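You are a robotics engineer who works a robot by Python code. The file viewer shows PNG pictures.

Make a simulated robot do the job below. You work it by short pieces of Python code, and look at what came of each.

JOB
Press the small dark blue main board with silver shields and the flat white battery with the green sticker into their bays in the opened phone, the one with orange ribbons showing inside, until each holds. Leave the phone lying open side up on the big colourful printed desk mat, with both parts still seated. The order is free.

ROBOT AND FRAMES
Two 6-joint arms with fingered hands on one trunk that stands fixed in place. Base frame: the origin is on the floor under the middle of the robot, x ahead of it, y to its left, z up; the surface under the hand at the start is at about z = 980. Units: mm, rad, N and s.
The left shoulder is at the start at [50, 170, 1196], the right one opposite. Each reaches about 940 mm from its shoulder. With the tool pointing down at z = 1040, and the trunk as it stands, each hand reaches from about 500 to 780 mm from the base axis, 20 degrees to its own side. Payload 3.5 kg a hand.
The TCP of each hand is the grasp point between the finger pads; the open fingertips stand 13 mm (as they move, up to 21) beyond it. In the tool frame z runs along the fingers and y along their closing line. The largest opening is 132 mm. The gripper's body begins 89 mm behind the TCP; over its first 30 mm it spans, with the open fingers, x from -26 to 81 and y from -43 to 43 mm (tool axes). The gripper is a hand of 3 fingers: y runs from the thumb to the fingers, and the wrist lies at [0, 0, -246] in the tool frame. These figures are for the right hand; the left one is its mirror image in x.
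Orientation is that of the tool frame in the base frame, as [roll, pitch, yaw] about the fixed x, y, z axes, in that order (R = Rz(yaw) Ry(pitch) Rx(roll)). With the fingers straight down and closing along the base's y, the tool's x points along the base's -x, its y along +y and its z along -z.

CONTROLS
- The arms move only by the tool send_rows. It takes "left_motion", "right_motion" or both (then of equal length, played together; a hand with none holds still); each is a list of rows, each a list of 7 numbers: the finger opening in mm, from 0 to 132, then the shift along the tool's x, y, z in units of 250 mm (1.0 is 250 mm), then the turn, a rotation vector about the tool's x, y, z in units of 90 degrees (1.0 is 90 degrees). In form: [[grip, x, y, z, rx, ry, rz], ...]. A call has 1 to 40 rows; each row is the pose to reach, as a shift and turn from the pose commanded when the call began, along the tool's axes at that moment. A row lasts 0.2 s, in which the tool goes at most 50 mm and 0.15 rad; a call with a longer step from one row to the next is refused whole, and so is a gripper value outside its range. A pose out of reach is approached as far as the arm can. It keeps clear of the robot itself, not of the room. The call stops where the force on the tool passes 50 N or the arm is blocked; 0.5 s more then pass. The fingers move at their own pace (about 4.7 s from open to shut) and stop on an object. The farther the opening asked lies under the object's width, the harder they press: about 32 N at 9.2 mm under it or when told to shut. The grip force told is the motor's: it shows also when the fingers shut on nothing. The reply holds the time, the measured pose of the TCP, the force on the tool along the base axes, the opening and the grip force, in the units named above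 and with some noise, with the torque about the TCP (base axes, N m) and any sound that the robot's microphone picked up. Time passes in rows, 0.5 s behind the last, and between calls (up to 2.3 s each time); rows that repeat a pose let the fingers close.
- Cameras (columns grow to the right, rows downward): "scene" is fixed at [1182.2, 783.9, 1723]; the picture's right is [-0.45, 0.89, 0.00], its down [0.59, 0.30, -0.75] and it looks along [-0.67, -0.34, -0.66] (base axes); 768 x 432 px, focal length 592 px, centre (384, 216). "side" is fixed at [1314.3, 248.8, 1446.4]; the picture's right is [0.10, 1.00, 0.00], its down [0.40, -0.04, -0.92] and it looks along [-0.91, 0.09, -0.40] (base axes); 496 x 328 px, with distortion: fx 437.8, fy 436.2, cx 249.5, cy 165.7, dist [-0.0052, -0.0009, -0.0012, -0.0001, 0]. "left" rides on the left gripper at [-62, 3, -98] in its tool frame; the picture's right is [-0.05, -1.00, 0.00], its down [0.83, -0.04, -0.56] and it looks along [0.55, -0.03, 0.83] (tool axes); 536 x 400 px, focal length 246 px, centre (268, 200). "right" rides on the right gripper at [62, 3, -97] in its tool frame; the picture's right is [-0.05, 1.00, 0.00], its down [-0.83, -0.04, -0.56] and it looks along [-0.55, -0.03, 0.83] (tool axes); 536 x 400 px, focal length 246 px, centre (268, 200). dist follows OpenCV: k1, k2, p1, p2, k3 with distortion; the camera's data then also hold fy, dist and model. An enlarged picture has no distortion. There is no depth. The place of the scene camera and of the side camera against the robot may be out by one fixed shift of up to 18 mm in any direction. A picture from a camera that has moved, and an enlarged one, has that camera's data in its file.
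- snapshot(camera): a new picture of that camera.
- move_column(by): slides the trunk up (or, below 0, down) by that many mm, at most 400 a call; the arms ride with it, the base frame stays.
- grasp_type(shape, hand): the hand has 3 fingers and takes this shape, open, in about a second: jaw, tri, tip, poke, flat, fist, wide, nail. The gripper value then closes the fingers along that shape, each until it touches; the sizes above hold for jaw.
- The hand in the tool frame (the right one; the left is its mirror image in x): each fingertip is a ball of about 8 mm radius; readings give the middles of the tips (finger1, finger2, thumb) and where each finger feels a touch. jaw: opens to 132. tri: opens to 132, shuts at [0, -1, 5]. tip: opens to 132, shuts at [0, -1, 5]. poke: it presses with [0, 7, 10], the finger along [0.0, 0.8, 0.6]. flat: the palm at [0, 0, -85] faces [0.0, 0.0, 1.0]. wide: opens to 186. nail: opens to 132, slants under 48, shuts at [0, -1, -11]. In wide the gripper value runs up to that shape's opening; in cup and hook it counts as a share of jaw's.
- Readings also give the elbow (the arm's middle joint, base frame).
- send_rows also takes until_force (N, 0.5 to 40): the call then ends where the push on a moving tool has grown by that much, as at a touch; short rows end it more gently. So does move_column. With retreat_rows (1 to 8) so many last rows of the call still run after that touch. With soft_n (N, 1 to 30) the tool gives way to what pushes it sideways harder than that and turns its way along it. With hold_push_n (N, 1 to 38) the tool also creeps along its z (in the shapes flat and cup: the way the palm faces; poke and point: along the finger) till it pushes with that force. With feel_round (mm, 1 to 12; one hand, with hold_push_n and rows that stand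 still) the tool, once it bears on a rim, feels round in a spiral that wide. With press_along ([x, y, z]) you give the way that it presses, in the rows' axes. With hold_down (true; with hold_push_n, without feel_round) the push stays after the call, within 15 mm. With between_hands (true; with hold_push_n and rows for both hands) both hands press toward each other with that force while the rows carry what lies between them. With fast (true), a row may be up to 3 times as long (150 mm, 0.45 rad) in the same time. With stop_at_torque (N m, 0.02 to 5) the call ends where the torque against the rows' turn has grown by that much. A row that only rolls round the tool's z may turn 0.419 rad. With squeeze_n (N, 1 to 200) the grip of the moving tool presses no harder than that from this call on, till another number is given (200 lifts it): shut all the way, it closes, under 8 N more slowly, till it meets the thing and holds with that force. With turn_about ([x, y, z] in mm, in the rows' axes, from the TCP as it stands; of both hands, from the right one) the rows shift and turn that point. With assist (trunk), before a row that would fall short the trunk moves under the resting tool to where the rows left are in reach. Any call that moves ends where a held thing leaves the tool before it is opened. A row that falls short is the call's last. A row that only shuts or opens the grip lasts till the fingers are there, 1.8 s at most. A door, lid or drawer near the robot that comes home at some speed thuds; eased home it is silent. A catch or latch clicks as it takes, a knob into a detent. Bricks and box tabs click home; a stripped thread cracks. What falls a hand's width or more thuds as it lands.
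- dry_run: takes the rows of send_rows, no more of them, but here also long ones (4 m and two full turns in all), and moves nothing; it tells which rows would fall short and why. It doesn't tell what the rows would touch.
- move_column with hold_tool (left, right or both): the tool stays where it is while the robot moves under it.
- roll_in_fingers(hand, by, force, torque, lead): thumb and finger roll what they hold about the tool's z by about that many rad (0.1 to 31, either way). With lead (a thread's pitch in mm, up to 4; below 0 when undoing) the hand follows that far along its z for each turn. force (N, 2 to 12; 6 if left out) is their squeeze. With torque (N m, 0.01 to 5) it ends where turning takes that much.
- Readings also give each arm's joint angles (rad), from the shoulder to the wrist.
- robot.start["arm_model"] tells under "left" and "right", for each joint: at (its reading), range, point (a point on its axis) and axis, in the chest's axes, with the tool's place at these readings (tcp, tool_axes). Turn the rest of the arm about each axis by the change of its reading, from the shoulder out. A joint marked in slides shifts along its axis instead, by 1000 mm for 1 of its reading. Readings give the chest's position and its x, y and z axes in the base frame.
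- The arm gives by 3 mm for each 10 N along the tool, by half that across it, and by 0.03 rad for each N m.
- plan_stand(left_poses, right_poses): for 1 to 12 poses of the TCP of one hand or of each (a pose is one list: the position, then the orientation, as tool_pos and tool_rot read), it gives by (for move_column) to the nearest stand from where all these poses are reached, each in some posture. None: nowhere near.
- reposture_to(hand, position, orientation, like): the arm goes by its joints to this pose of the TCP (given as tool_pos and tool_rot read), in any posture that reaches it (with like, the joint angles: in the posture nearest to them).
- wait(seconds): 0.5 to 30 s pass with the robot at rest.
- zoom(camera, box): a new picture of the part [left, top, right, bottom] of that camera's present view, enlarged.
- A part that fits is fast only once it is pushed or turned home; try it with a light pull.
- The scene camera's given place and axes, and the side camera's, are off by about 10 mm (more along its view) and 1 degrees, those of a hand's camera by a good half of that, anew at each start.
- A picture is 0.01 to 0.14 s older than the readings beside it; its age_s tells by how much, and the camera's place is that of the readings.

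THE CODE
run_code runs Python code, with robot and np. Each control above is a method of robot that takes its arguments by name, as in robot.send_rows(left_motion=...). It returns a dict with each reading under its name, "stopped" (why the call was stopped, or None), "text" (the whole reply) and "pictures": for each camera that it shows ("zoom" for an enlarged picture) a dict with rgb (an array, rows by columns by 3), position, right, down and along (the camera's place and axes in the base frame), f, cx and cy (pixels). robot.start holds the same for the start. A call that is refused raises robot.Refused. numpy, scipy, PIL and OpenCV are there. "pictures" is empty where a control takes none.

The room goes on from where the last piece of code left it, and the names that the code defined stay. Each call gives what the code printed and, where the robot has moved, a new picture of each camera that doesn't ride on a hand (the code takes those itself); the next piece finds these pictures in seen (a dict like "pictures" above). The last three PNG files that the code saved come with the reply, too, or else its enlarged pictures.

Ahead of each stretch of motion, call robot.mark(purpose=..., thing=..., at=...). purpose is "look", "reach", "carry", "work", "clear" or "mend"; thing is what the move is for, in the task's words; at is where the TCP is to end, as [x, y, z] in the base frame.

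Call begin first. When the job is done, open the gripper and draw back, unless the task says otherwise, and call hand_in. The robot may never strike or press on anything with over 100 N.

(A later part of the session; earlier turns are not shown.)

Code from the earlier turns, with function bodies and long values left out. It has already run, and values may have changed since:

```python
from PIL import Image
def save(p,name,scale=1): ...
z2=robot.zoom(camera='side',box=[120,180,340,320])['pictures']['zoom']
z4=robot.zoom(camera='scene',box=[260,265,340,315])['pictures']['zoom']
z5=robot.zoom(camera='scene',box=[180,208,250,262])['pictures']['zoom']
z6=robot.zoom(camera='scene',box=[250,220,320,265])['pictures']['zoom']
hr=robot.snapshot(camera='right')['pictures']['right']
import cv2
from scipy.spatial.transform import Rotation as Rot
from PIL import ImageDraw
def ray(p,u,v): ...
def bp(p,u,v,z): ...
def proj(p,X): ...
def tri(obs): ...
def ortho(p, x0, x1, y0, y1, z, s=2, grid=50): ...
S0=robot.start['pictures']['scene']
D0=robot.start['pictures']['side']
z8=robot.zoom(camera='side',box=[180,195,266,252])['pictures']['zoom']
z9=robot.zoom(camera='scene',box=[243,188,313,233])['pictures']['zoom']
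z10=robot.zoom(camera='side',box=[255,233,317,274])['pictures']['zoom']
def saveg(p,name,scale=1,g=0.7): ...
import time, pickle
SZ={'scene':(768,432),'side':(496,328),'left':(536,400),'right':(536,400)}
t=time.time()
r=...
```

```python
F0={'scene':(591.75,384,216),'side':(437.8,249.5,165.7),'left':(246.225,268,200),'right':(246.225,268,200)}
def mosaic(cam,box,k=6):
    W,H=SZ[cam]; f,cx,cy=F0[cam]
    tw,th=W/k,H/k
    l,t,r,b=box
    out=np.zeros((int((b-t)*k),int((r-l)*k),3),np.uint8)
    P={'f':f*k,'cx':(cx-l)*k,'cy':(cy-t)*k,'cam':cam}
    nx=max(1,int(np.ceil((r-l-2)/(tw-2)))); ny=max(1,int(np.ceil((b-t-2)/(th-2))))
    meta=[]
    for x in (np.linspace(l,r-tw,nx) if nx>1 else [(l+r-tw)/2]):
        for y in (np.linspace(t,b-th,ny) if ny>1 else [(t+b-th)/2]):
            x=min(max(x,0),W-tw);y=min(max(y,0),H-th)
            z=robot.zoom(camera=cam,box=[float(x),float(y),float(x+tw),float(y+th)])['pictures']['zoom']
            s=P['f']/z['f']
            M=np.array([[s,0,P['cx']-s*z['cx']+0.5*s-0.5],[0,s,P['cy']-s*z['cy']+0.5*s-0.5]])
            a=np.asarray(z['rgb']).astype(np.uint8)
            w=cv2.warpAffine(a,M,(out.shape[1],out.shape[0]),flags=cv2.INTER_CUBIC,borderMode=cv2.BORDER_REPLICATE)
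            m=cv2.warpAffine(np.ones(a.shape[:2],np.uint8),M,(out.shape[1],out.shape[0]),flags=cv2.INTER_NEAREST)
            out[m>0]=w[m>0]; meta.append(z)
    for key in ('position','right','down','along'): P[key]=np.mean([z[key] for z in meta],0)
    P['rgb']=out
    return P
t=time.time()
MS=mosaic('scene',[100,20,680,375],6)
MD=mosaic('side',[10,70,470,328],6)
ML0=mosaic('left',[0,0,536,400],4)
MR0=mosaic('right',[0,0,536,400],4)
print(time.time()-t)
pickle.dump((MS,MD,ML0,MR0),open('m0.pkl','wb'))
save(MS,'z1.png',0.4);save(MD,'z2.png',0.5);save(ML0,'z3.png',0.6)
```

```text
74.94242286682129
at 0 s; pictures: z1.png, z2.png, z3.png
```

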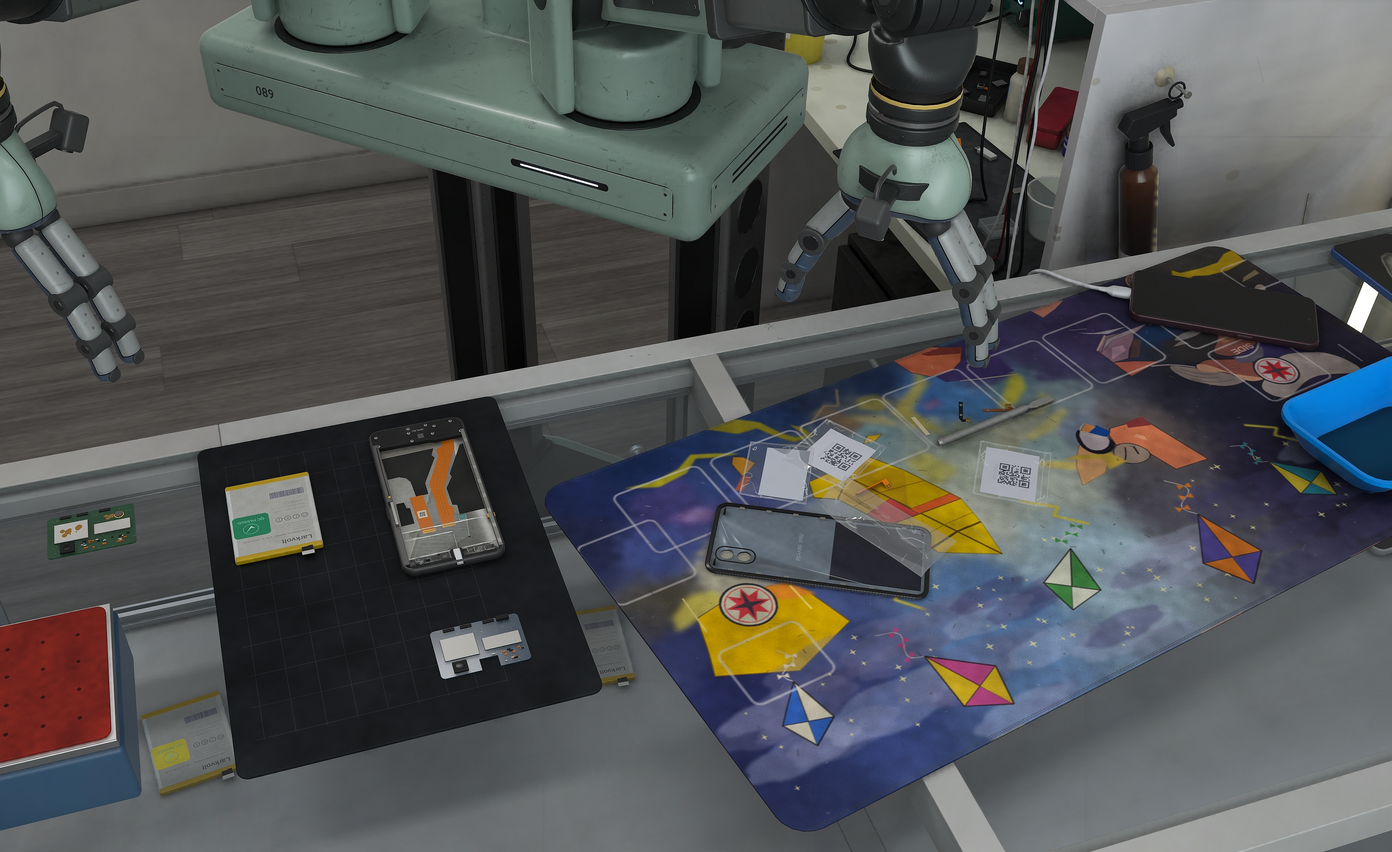

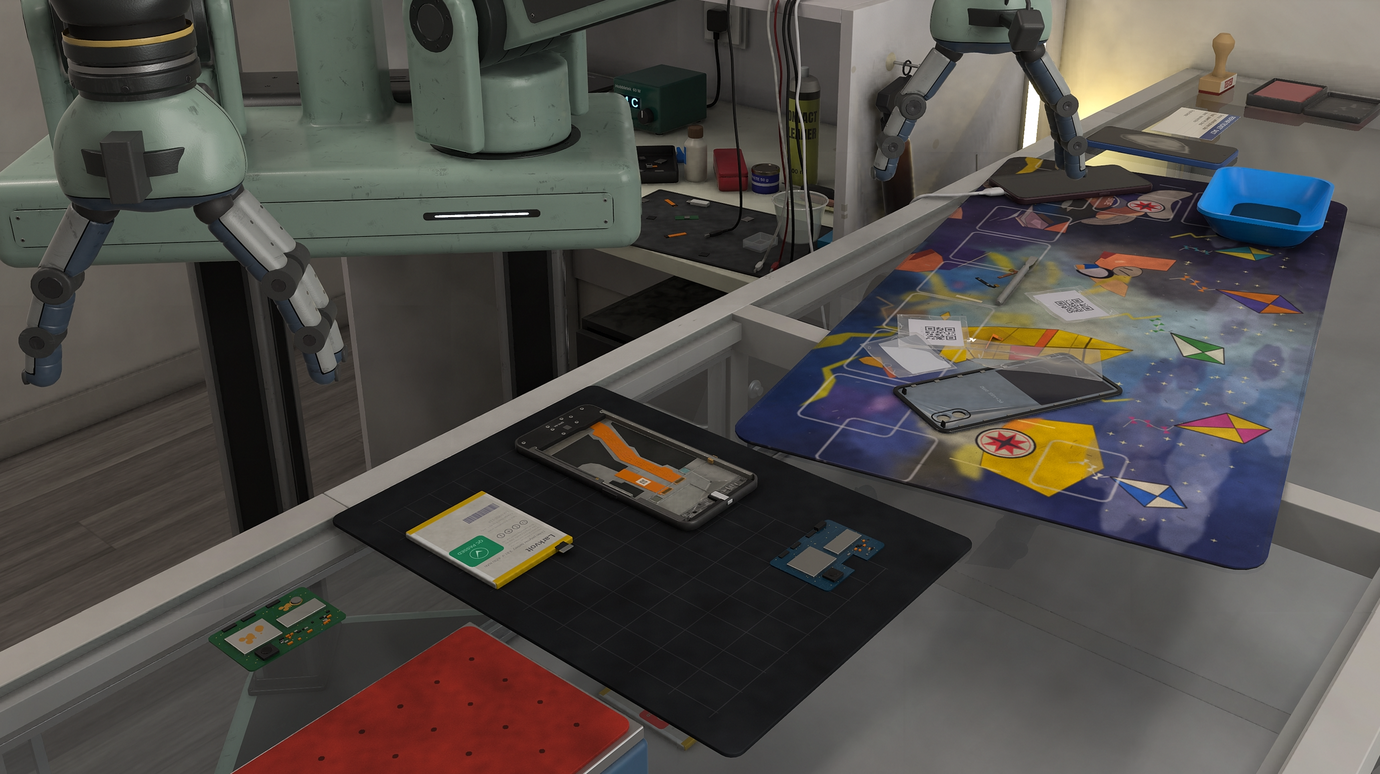

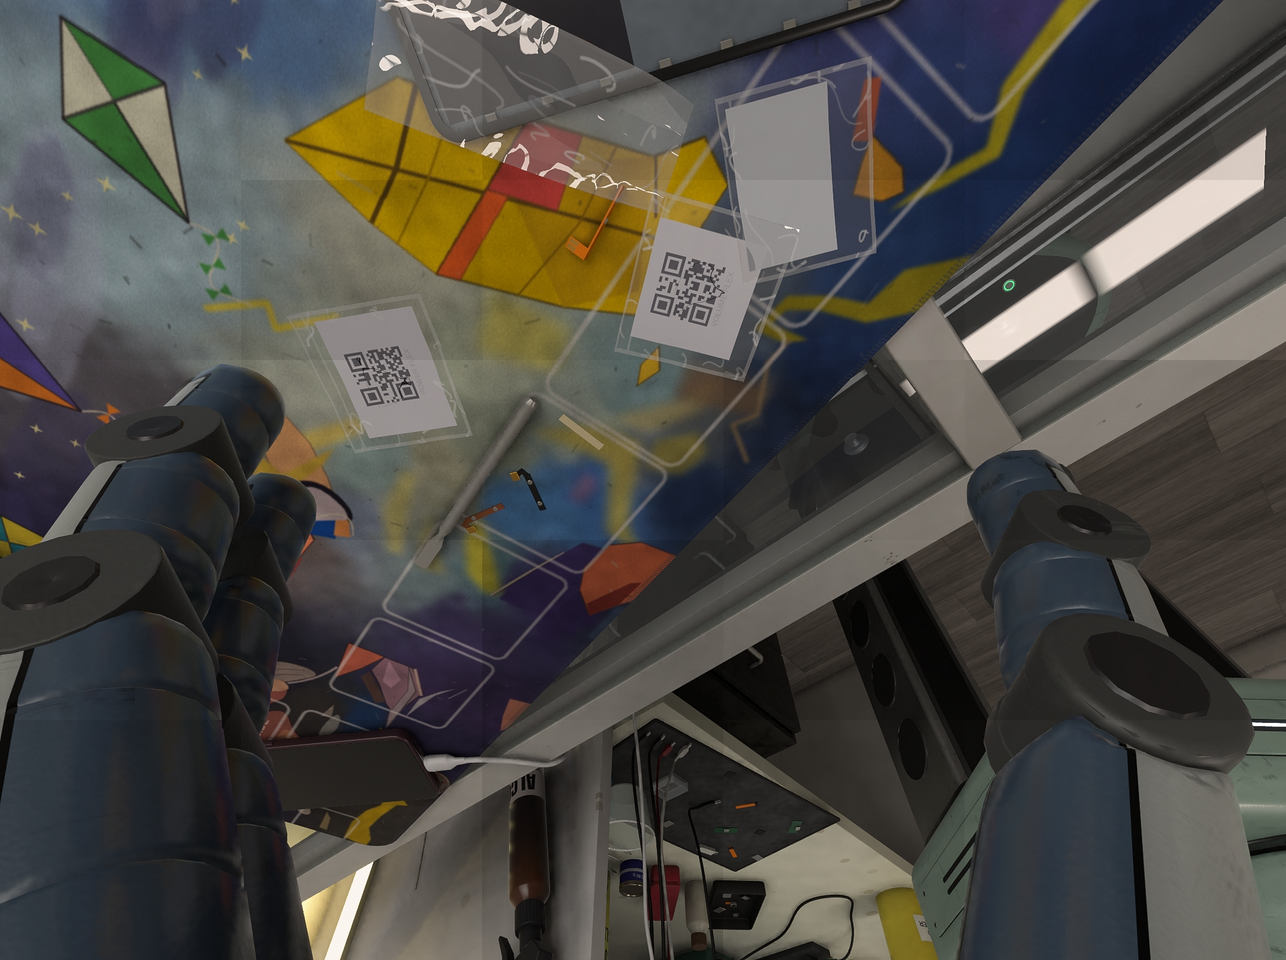

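```python
def crop(p,l,t,r,b,s=1):
    q=dict(p); l,t,r,b=[int(round(v)) for v in (l,t,r,b)]
    im=Image.fromarray(np.asarray(p['rgb']).astype(np.uint8)).crop((l,t,r,b)).resize((int((r-l)*s),int((b-t)*s)),Image.BICUBIC)
    q['rgb']=np.array(im); q['f']=p['f']*s; q['cx']=(p['cx']-l)*s; q['cy']=(p['cy']-t)*s
    return q
def Rof(rpy): return Rot.from_euler('xyz',rpy).as_matrix()
st=robot.start
tipsW={h:np.array(st[h+'_tool_pos'])+np.array(st[h+'_fingertips'])@Rof(st[h+'_tool_rot']).T for h in('left','right')}
print(tipsW)
zs=robot.zoom(camera='scene',box=[50,120,178,192])['pictures']['zoom']
tiles=[];TC={}
for ci,(cn,P) in enumerate((('scene',MS),('side',MD))):
    row=[]
    for h in('right','left'):
        for idx in ([2],[0,1]):
            PP=zs if (cn=='scene' and h=='right') else P
            c=proj(PP,tipsW[h][idx].mean(0))
            if cn=='scene': c=c+np.array([-60,-40])
            q=crop(PP,c[0]-100,c[1]-130,c[0]+100,c[1]+70,2); TC[(ci,len(row))]=q
            row.append((255*(q['rgb']/255.)**0.6).astype(np.uint8))
    tiles.append(np.hstack(row))
Image.fromarray(np.vstack(tiles)).save('z1.png')
```

```text
{'left': array([[ 385.2869538 ,  631.01503476, 1126.26742857],
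       [ 361.18749216,  630.47682988, 1126.5436247 ],
       [ 373.92313119,  482.09730681, 1127.24407404]]), 'right': array([[ 658.18906595,  108.13885611, 1127.21611125],
       [ 681.59131904,  108.97754686, 1127.61754413],
       [ 670.10556504,  -39.79505634, 1128.68055572]])}
at 0 s; pictures: z1.png
```

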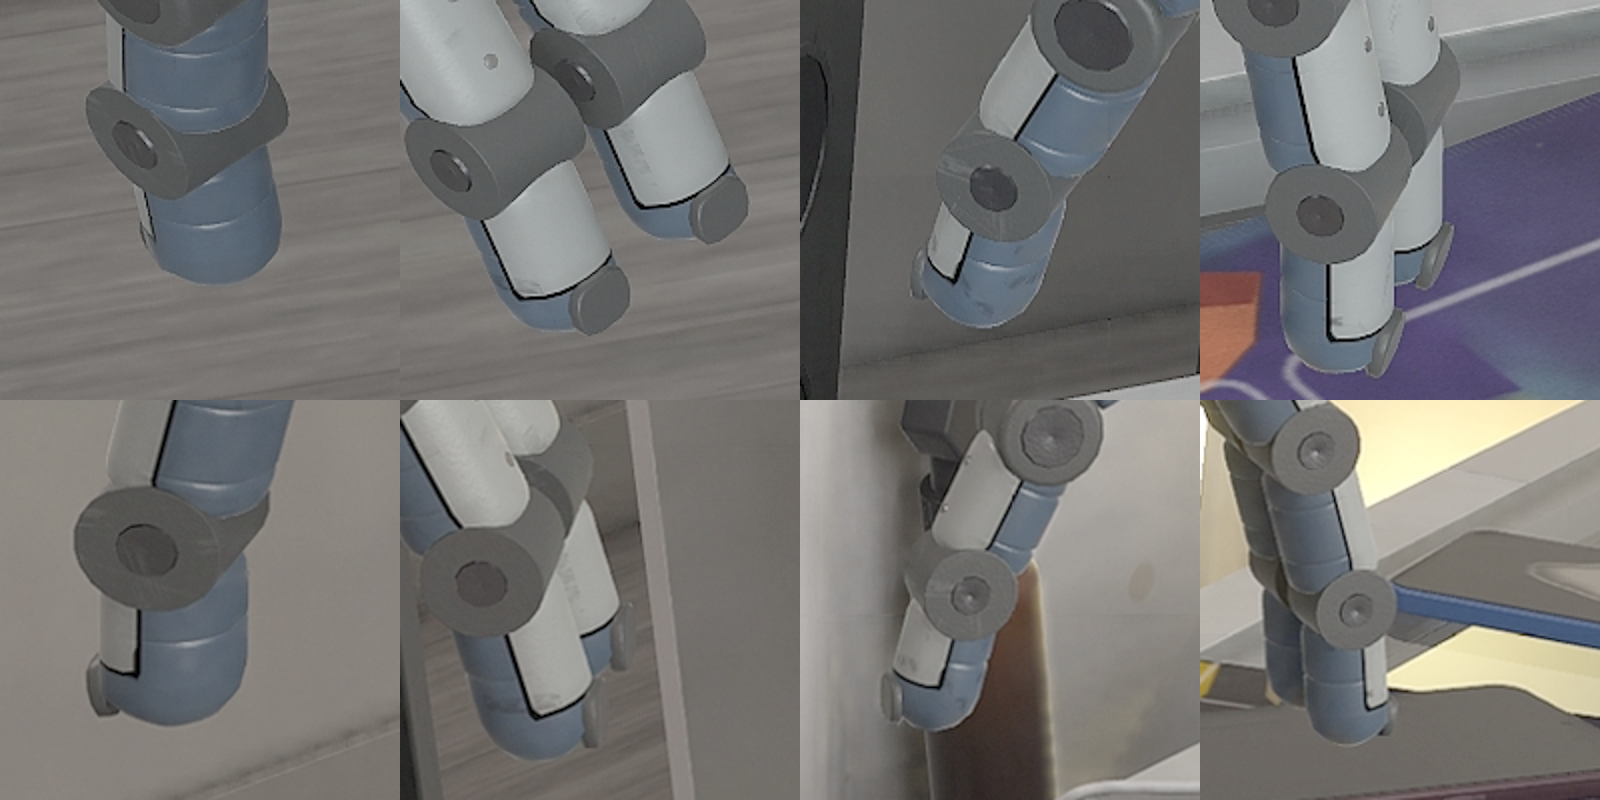

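```python
from scipy.optimize import least_squares
def orth_arr(p,x0,x1,y0,y1,z,s):
    return np.array(ortho(p,x0,x1,y0,y1,z,s,0))
sift=cv2.SIFT_create(contrastThreshold=0.015)
def match(pa,pb,reg,z,s=2,blur=1.0,thr=1.0,maxd=45):
    x0,x1,y0,y1=reg
    A=cv2.GaussianBlur(cv2.cvtColor(orth_arr(pa,*reg,z,s),cv2.COLOR_RGB2GRAY),(0,0),blur)
    B=cv2.GaussianBlur(cv2.cvtColor(orth_arr(pb,*reg,z,s),cv2.COLOR_RGB2GRAY),(0,0),blur)
    ka,da=sift.detectAndCompute(A,None);kb,db=sift.detectAndCompute(B,None)
    ms=[m for m,n in cv2.BFMatcher().knnMatch(da,db,k=2) if m.distance<0.8*n.distance]
    a=np.array([ka[m.queryIdx].pt for m in ms]);b=np.array([kb[m.trainIdx].pt for m in ms])
    k=np.linalg.norm(a-b,axis=1)<maxd*s;a=a[k];b=b[k]
    H,inl=cv2.findHomography(a,b,cv2.RANSAC,thr);inl=inl.ravel()>0
    def W(q): return np.stack([x1-(q[:,1]+.5)/s,y1-(q[:,0]+.5)/s,np.full(len(q),z)],1)
    return proj(pa,W(a[inl])),proj(pb,W(b[inl]))
reg=(150,700,380,900)
mSD=match(MS,MD,reg,982); mSL=match(MS,ML0,(150,480,380,800),982)
regb=(560,700,80,250)
mSDb=match(MS,MD,regb,986,4,1.5,1.5); mSRb=match(MS,MR0,regb,986,4,1.5,1.5)
print([len(m[0]) for m in (mSD,mSL,mSDb,mSRb)])
def adj(p,d):
    q=dict(p);R=Rot.from_rotvec(d[3:6]).as_matrix()
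    M=np.stack([p['right'],p['down'],p['along']],1);U,_,Vt=np.linalg.svd(M);M=R@U@Vt
    q['position']=np.array(p['position'])+d[:3];q['right'],q['down'],q['along']=M.T
    return q
def bpv(p,uv,z):
    uv=np.atleast_2d(np.asarray(uv,float))
    d=np.array(p['along'])+np.outer((uv[:,0]-p['cx'])/p['f'],p['right'])+np.outer((uv[:,1]-p['cy'])/p['f'],p['down'])
    o=np.array(p['position']);return o+d*((z-o[2])/d[:,2])[:,None]
tipobs=[(0,TC[0,0],(220,225),tipsW['right'][2]),(0,TC[0,1],(153,278),tipsW['right'][1]),(0,TC[0,1],(272,187),tipsW['right'][0]),
(0,TC[0,2],(182,268),tipsW['left'][2]),(0,TC[0,3],(138,318),tipsW['left'][0]),
(1,TC[1,0],(175,255),tipsW['right'][2]),(1,TC[1,1],(137,297),tipsW['right'][1]),(1,TC[1,2],(136,288),tipsW['left'][2]),(1,TC[1,3],(146,305),tipsW['left'][0])]
def res(x,v=False):
    d=x[:24].reshape(4,6);zc,zb=x[24:26]
    S,D,L,R=[adj(p,e) for p,e in zip((MS,MD,ML0,MR0),d)]
    r=[]
    for (a,b),P,Q,z in ((mSD,S,D,zc),(mSL,S,L,zc),(mSDb,S,D,zb),(mSRb,S,R,zb)):
        r.append(((bpv(P,a,z)-bpv(Q,b,z))[:,:2]/0.3).ravel())
    r.append(np.concatenate([(proj(adj(p,d[c]),X)-uv)/p['f']*np.linalg.norm(X-p['position'])/0.8 for c,p,uv,X in tipobs]))
    r.append((d[:2]/np.array([12,12,12,.015,.015,.015])).ravel());r.append((d[2:]/np.array([4,4,4,.007,.007,.007])).ravel())
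    if v: print([round(float(np.sqrt(np.mean(e**2))),2) for e in r])
    return np.concatenate(r)
x0=np.zeros(26);x0[24:]=982,986
sol=least_squares(res,x0,x_scale=np.r_[np.tile([1,1,1,.001,.001,.001],4),1,1],loss='soft_l1')
np.set_printoptions(precision=4,suppress=True,linewidth=160)
res(sol.x,True);print(sol.x[:24].reshape(4,6),sol.x[24:])
print(np.sqrt(np.diag(np.linalg.inv(sol.jac.T@sol.jac))))
dS,dD,dL,dR=sol.x[:24].reshape(4,6)
```

```text
[816, 385, 116, 89]
[0.59, 0.54, 0.41, 0.3, 0.56, 0.7, 0.83]
[[13.0033  8.8744  4.9436  0.0181  0.0022 -0.007 ]
 [14.6578  8.4539  3.4054  0.0024  0.0055 -0.0002]
 [ 1.0255  1.1238 -4.8527 -0.0063 -0.0119 -0.0036]
 [ 3.9046  1.3849 -1.4388  0.0073 -0.0015  0.0034]] [982.9486 987.6798]
[1.0515 1.5575 0.7668 0.0005 0.0004 0.0016 0.8949 1.4178 0.5544 0.0002 0.0003 0.0015 0.9491 0.4606 0.5147 0.0007 0.0009 0.0015 1.3905 0.9646 1.2066 0.0041
 0.0042 0.0021 0.7042 0.7017]
at 0 s; pictures: none, as the robot has not moved
```

```python
S=adj(MS,dS);D=adj(MD,dD)
a9=adj(z9,dS);a8=adj(z8,dD);a6=adj(z6,dS);a4=adj(z4,dS);a10=adj(z10,dD);a5=adj(z5,dS)
def T(pa,ua,sa,pb,ub,sb): 
    X,e=tri([(pa,ua[0]/sa,ua[1]/sa),(pb,ub[0]/sb,ub[1]/sb)]);return X.round(1),round(e[0],2)
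for n,ua,ub in [('screw L',(268,209),(75,317)),('screw R',(713,106),(350,156)),('screw',(484,227),(264,273)),('gold dot',(350,563),(423,486)),('ribbon corner',(471,570),(505,471)),('ribbon bottom',(630,279),(402,277)),('ledge/cover R',(782,188),(462,183))]:
    print(n,T(a9,ua,1.5,a8,ub,2.5))
for n,ua,ub in [('hole',(728,339),(959,502)),('qr',(447,204),(641,501)),('popup',(629,413),(958,556)),('popup2',(668,407),(979,545)),('hole2',(481,480),(881,644)),('ledge end R',(905,388),(1143,470))]:
    print(n,T(a6,ua,1.5,a8,ub,2.5))
for n,ua,ub in [('notch',(573,385),(566,385)),('notch',(672,362),(628,338)),('notch o',(589,443),(635,420)),('notch o',(690,418),(699,367)),('shield',(358,283),(280,386)),('shield',(783,228),(601,206)),('grid',(724,497),(797,411)),('grid',(565,532),(701,491)),('cam',(427,402),(466,443)),('conn',(728,138),(470,160))]:
    print(n,T(a4,ua,1.5,a10,ub,2))
def frame(c,ang):
    a=np.radians(ang);return np.array(c,float),np.array([np.cos(a),np.sin(a)]),np.array([-np.sin(a),np.cos(a)])
def orth2(p,c,ang,u0,u1,v0,v1,z,s=6,grid=10,g=0.7):
    # right=+u (long axis), up=+v
    c,eu,ev=frame(c,ang)
    us=u0+(np.arange(int((u1-u0)*s))+.5)/s; vs=v1-(np.arange(int((v1-v0)*s))+.5)/s
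    U,V=np.meshgrid(us,vs)
    XY=c+U[...,None]*eu+V[...,None]*ev
    uv=proj(p,np.concatenate([XY,np.full(U.shape+(1,),z)],-1)).astype(np.float32)-0.5
    a=cv2.remap(np.asarray(p['rgb']).astype(np.uint8),uv[...,0],uv[...,1],cv2.INTER_CUBIC)
    im=Image.fromarray((255*(a/255.)**g).astype(np.uint8))
    d=ImageDraw.Draw(im,'RGBA')
    if grid:
        for u in np.arange(np.ceil(u0/grid)*grid,u1,grid):
            d.line([((u-u0)*s,0),((u-u0)*s,im.height)],fill=(0,255,255,60));d.text(((u-u0)*s+2,2),'%g'%u,fill=(255,255,0))
        for v in np.arange(np.ceil(v0/grid)*grid,v1,grid):
            d.line([(0,(v1-v)*s),(im.width,(v1-v)*s)],fill=(0,255,255,60));d.text((2,(v1-v)*s),'%g'%v,fill=(255,255,0))
    return im
sl=T(a9,(268,209),1.5,a8,(75,317),2.5)[0];sr=T(a9,(713,106),1.5,a8,(350,156),2.5)[0]
print(np.degrees(np.arctan2(*(sr-sl)[[1,0]]))-90,(sl+sr)/2)
```

```text
screw L (array([530.3, 202. , 989.9]), 0.05)
screw R (array([485.1, 242.2, 989.9]), 0.02)
screw (array([520.1, 229.4, 990. ]), 0.05)
gold dot (array([582.3, 252. , 990.2]), 0.05)
ribbon corner (array([573.1, 263.5, 986.3]), 0.02)
ribbon bottom (array([516.6, 249.6, 986.2]), 0.02)
ledge/cover R (array([494.4, 259.2, 989.3]), 0.14)
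hole (array([587.2, 326.5, 986.3]), 0.05)
qr (array([583.3, 282.2, 986.6]), 0.03)
popup (array([606. , 324.6, 989.3]), 0.06)
popup2 (array([602.4, 327.8, 988.7]), 0.04)
hole2 (array([621. , 312.8, 985.7]), 0.05)
ledge end R (array([587.2, 352.4, 989.9]), 0.06)
notch (array([682.8, 396.3, 984.3]), 0.06)
notch (array([673.7, 405.3, 983.9]), 0.07)
notch o (array([689.6, 403. , 983.9]), 0.06)
notch o (array([680.6, 412.2, 984.1]), 0.02)
shield (array([681.9, 363.5, 985.6]), 0.17)
shield (array([649.1, 406.7, 985.5]), 0.1)
grid (array([688.6, 422.1, 982.9]), 0.15)
grid (array([702.9, 407.9, 983.4]), 0.02)
cam (array([694.8, 382.6, 986. ]), 0.02)
conn (array([639.6, 392.6, 986.5]), 0.05)
48.35072870898901 [507.7 222.1 989.9]
at 0 s; pictures: none, as the robot has not moved
```

```python
PA=48.35; PC=np.array([507.7,222.1])+frame([0,0],PA)[1]*72
def vst(ims):
    W=max(i.width for i in ims);o=Image.new('RGB',(W,sum(i.height for i in ims)));y=0
    for i in ims:o.paste(i,(0,y));y+=i.height
    return o
def hst(ims):
    H=max(i.height for i in ims);o=Image.new('RGB',(sum(i.width for i in ims),H));x=0
    for i in ims:o.paste(i,(x,0));x+=i.width
    return o
print(PC)
vst([orth2(S,PC,PA,-85,85,-42,42,989.8,8),orth2(D,PC,PA,-85,85,-42,42,989.8,8)]).save('z1.png')
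hst([orth2(S,[673,395],45,-30,30,-40,40,984.0,12),orth2(D,[673,395],45,-30,30,-40,40,984,12)]).save('z2.png')
vst([orth2(S,[636,184],45,-55,55,-40,40,987.6,8),orth2(D,[636,184],45,-55,55,-40,40,987.6,8)]).save('z3.png')
```

```text
[555.5497 275.8997]
at 0 s; pictures: z1.png, z2.png, z3.png
```

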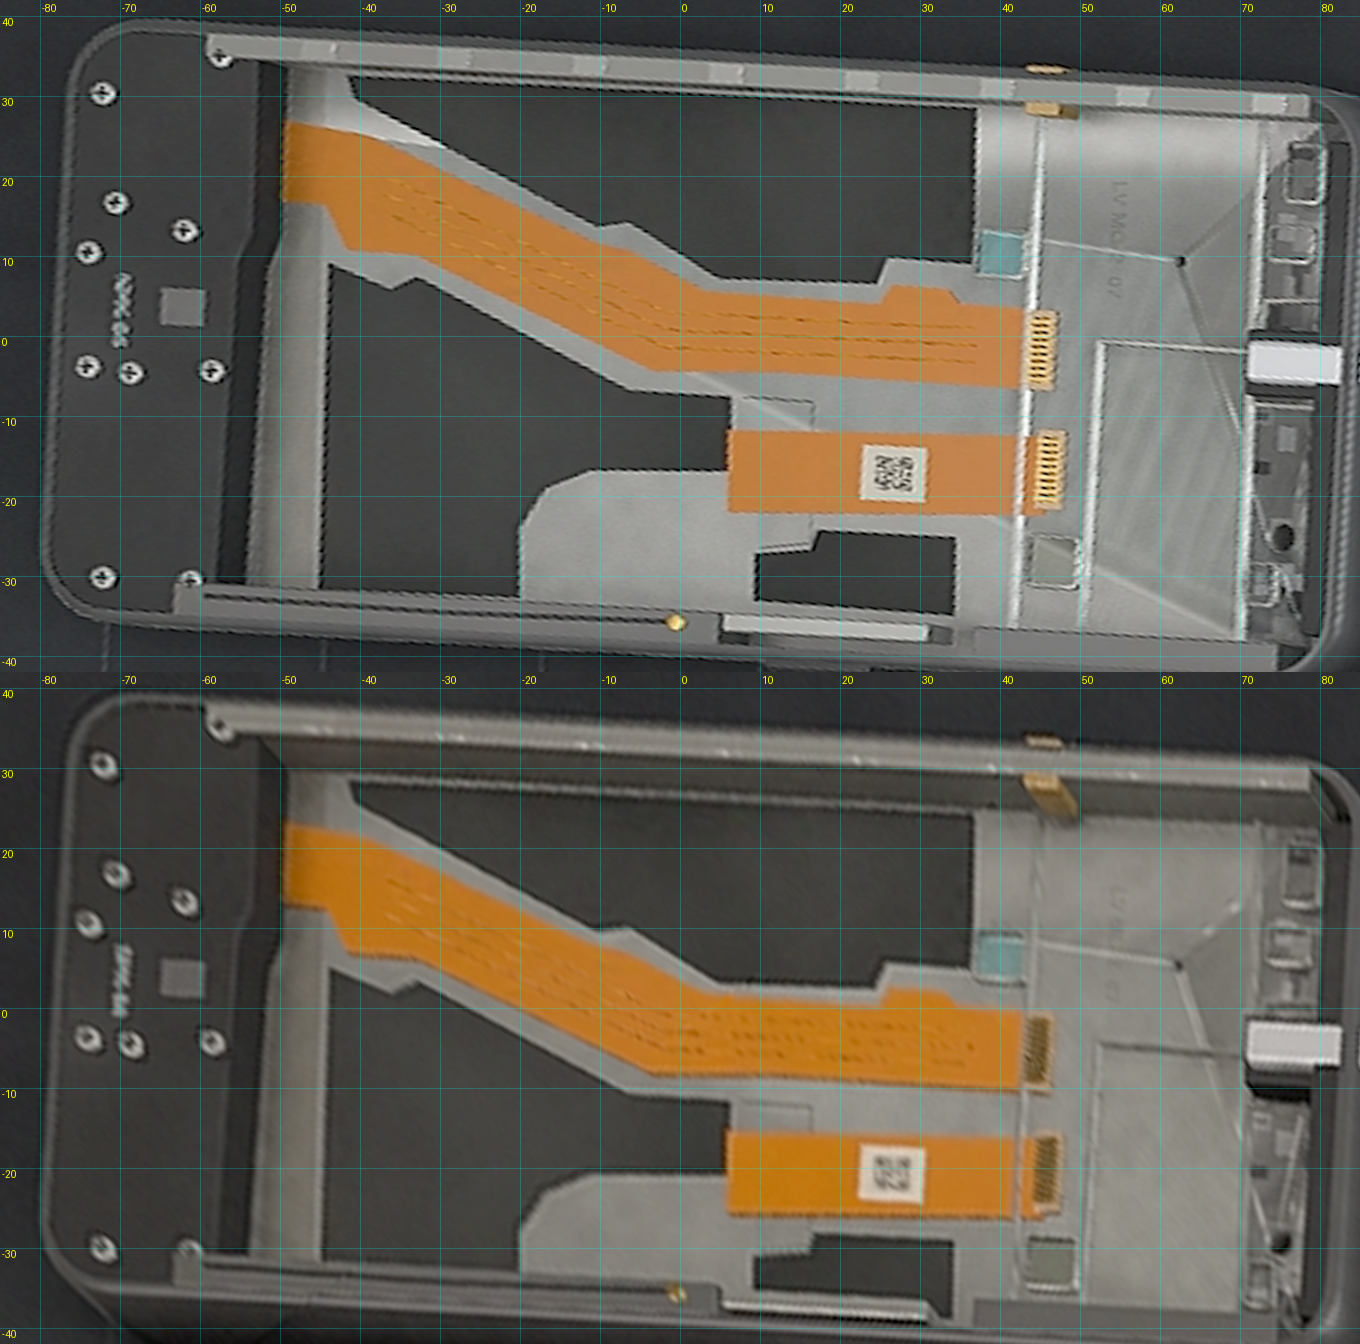

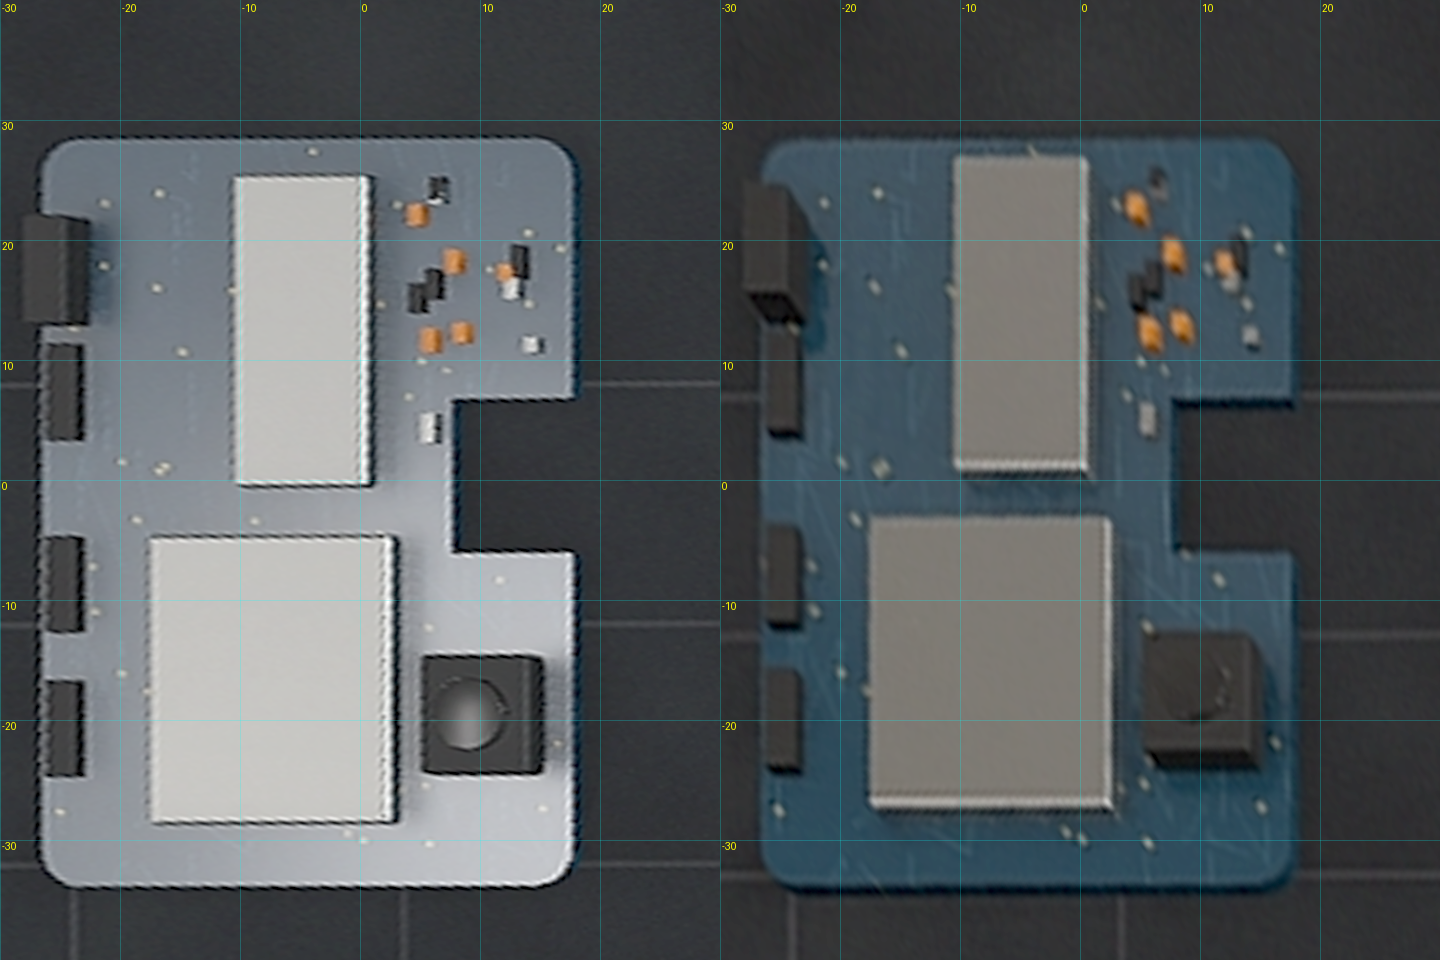

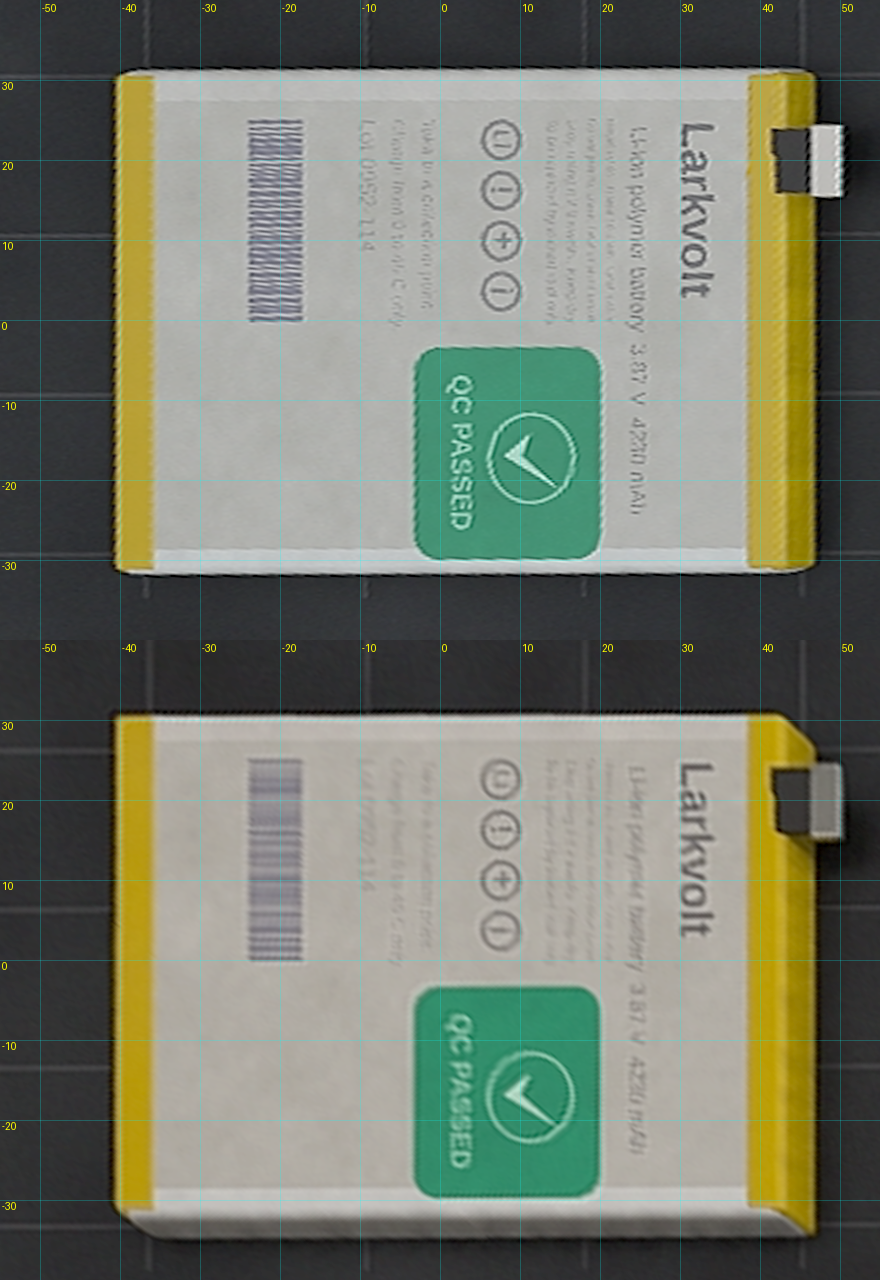

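```python
c,eu,ev=frame(PC,PA);PC=PC+eu*3.1+ev*(-1.5);PA=45.0
print(PC)
vst([orth2(S,PC,PA,-86,86,-41,41,989.8,8),orth2(D,PC,PA,-86,86,-41,41,989.8,8)]).save('z1.png')
vst([orth2(S,PC,PA,-86,86,-41,41,986.2,8),orth2(D,PC,PA,-86,86,-41,41,986.2,8)]).save('z2.png')
_,EU,EV=frame([0,0],45)
BC=np.array([673,395])-4.5*EU-2.7*EV; TCb=np.array([636,184])+1.0*EU-0.2*EV
print(BC,TCb)
```

```text
[558.7307 277.2192]
[671.7272 389.9088] [636.8485 184.5657]
at 0 s; pictures: z1.png, z2.png
```

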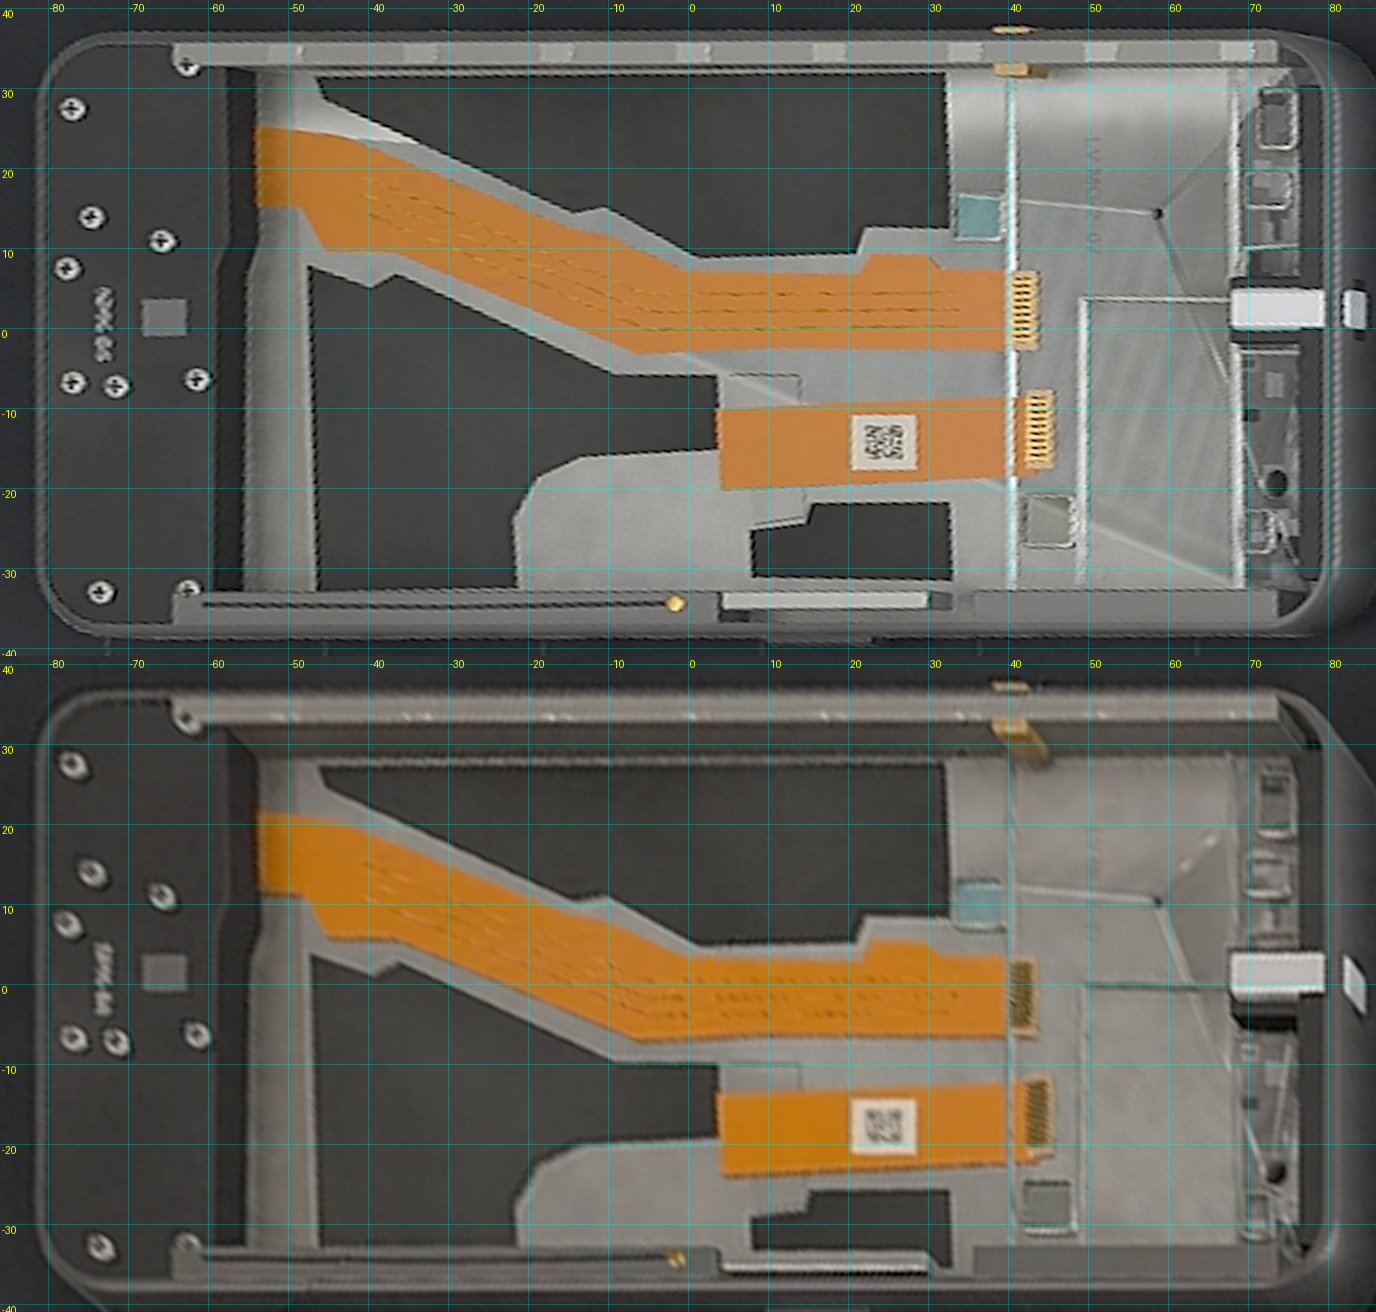

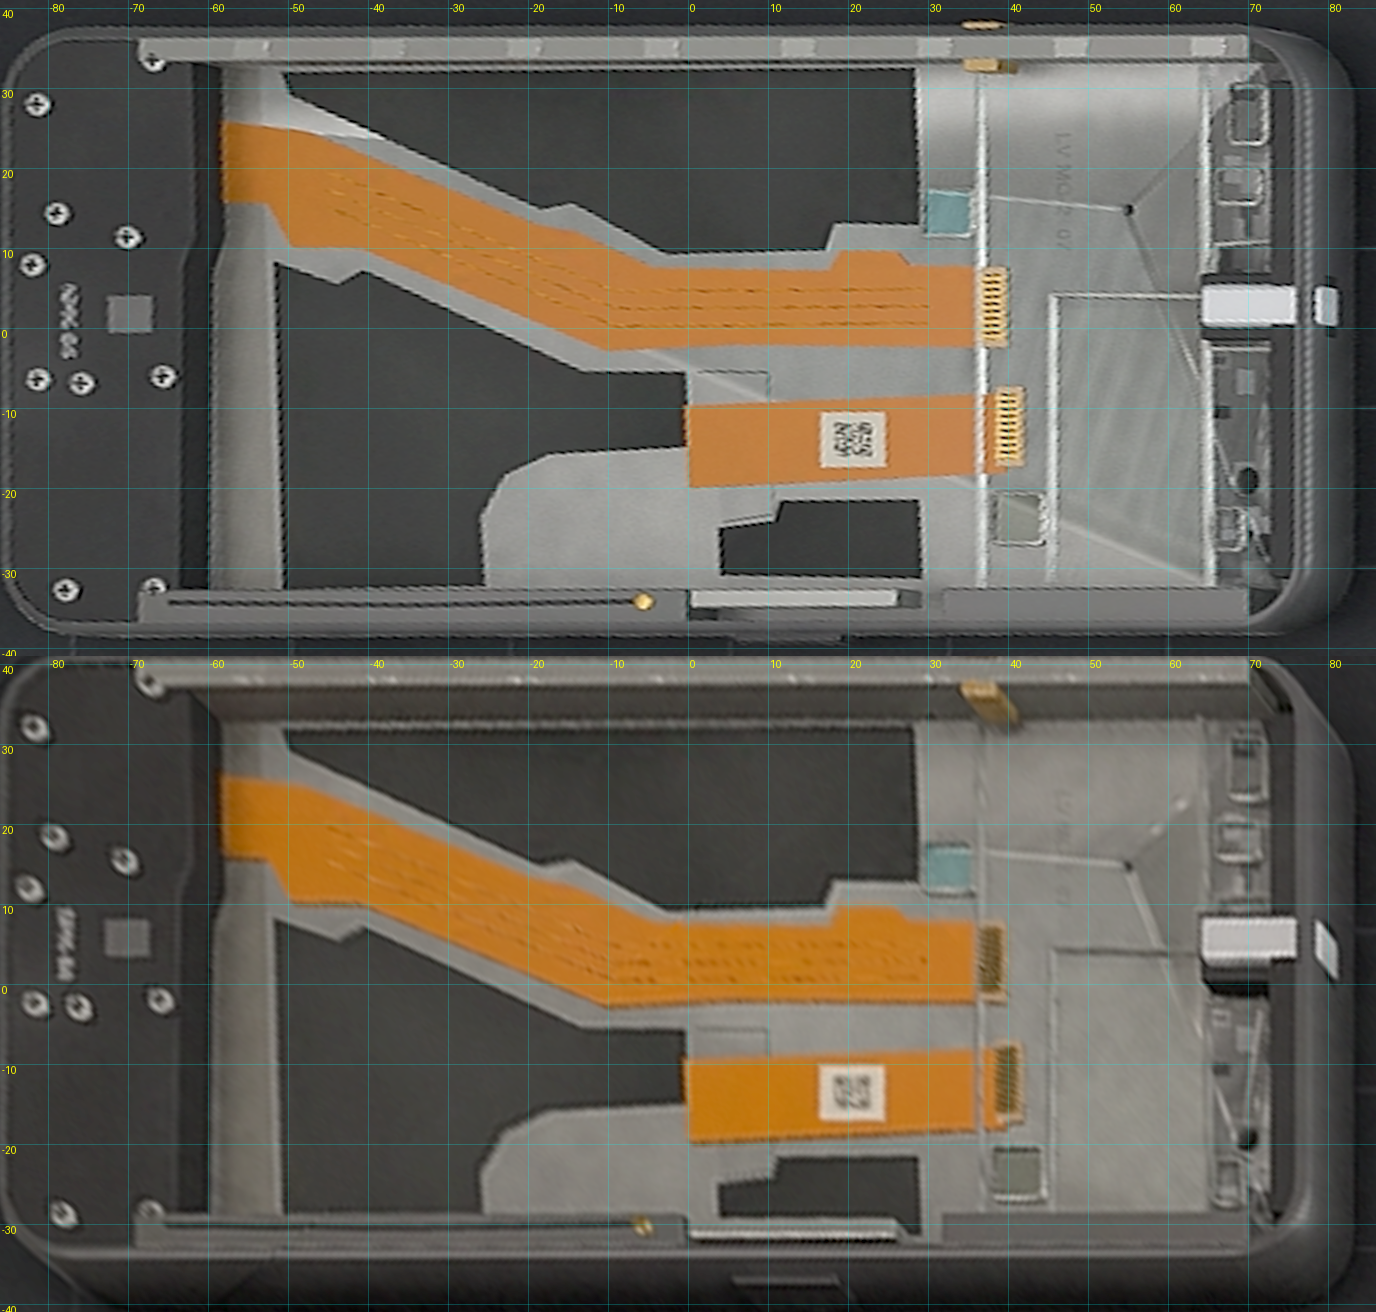

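```python
R0=np.diag([-1.,1,-1])
def Rp(psi): return Rot.from_euler('z',psi,degrees=True).as_matrix()@R0
EU3=np.r_[EU,0];EV3=np.r_[EV,0];EZ=np.array([0,0,1.])
CMD={h:[np.array(st[h+'_tool_pos'],float),Rof(st[h+'_tool_rot'])] for h in('left','right')}
def rows_of(poses,grips,h='left'):
    p0,Rc=CMD[h];out=[]
    if np.isscalar(grips): grips=[grips]*len(poses)
    for (p,R),g in zip(poses,grips):
        out.append([float(g)]+[float(v) for v in Rc.T@(np.array(p)-p0)/250]+[float(v) for v in Rot.from_matrix(Rc.T@R).as_rotvec()/(np.pi/2)])
    return out
def P3(xy,z): return np.array([xy[0],xy[1],z],float)
dest=np.array([594,578.])
plan=[(P3(BC,1025),Rp(-45)),(P3(BC,983),Rp(-45)),(P3(PC+52.3*EU,1010),Rp(-45)),(P3(TCb,1030),Rp(-135)),(P3(TCb,996),Rp(-135)),(P3(PC-14.7*EU,1010),Rp(-135)),(P3(dest,1040),Rp(-75)),(P3(dest,996),Rp(-75))]
print(robot.dry_run(left_motion=rows_of(plan,[48,48,48,80,80,60,70,70]))['text'])
im=ortho(S,380,760,320,820,983,2.4)
d=ImageDraw.Draw(im)
for c,a in (((594,578),105),):
    c,eu,ev=frame(c,a);pts=[c+i*81.5*eu+j*37.5*ev for i,j in((1,1),(1,-1),(-1,-1),(-1,1),(1,1))]
    d.line([((820-p[1])*2.4,(760-p[0])*2.4) for p in pts],fill=(255,0,0),width=2)
im.save('z1.png')
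```

```text
every row is in reach
left fingertips at the last pose, as now bent (base frame): [[669.0, 584.0, 992.0], [663.0, 607.0, 992.0], [522.0, 557.0, 994.0]]
at 0 s; pictures: scene, side, z1.png
```

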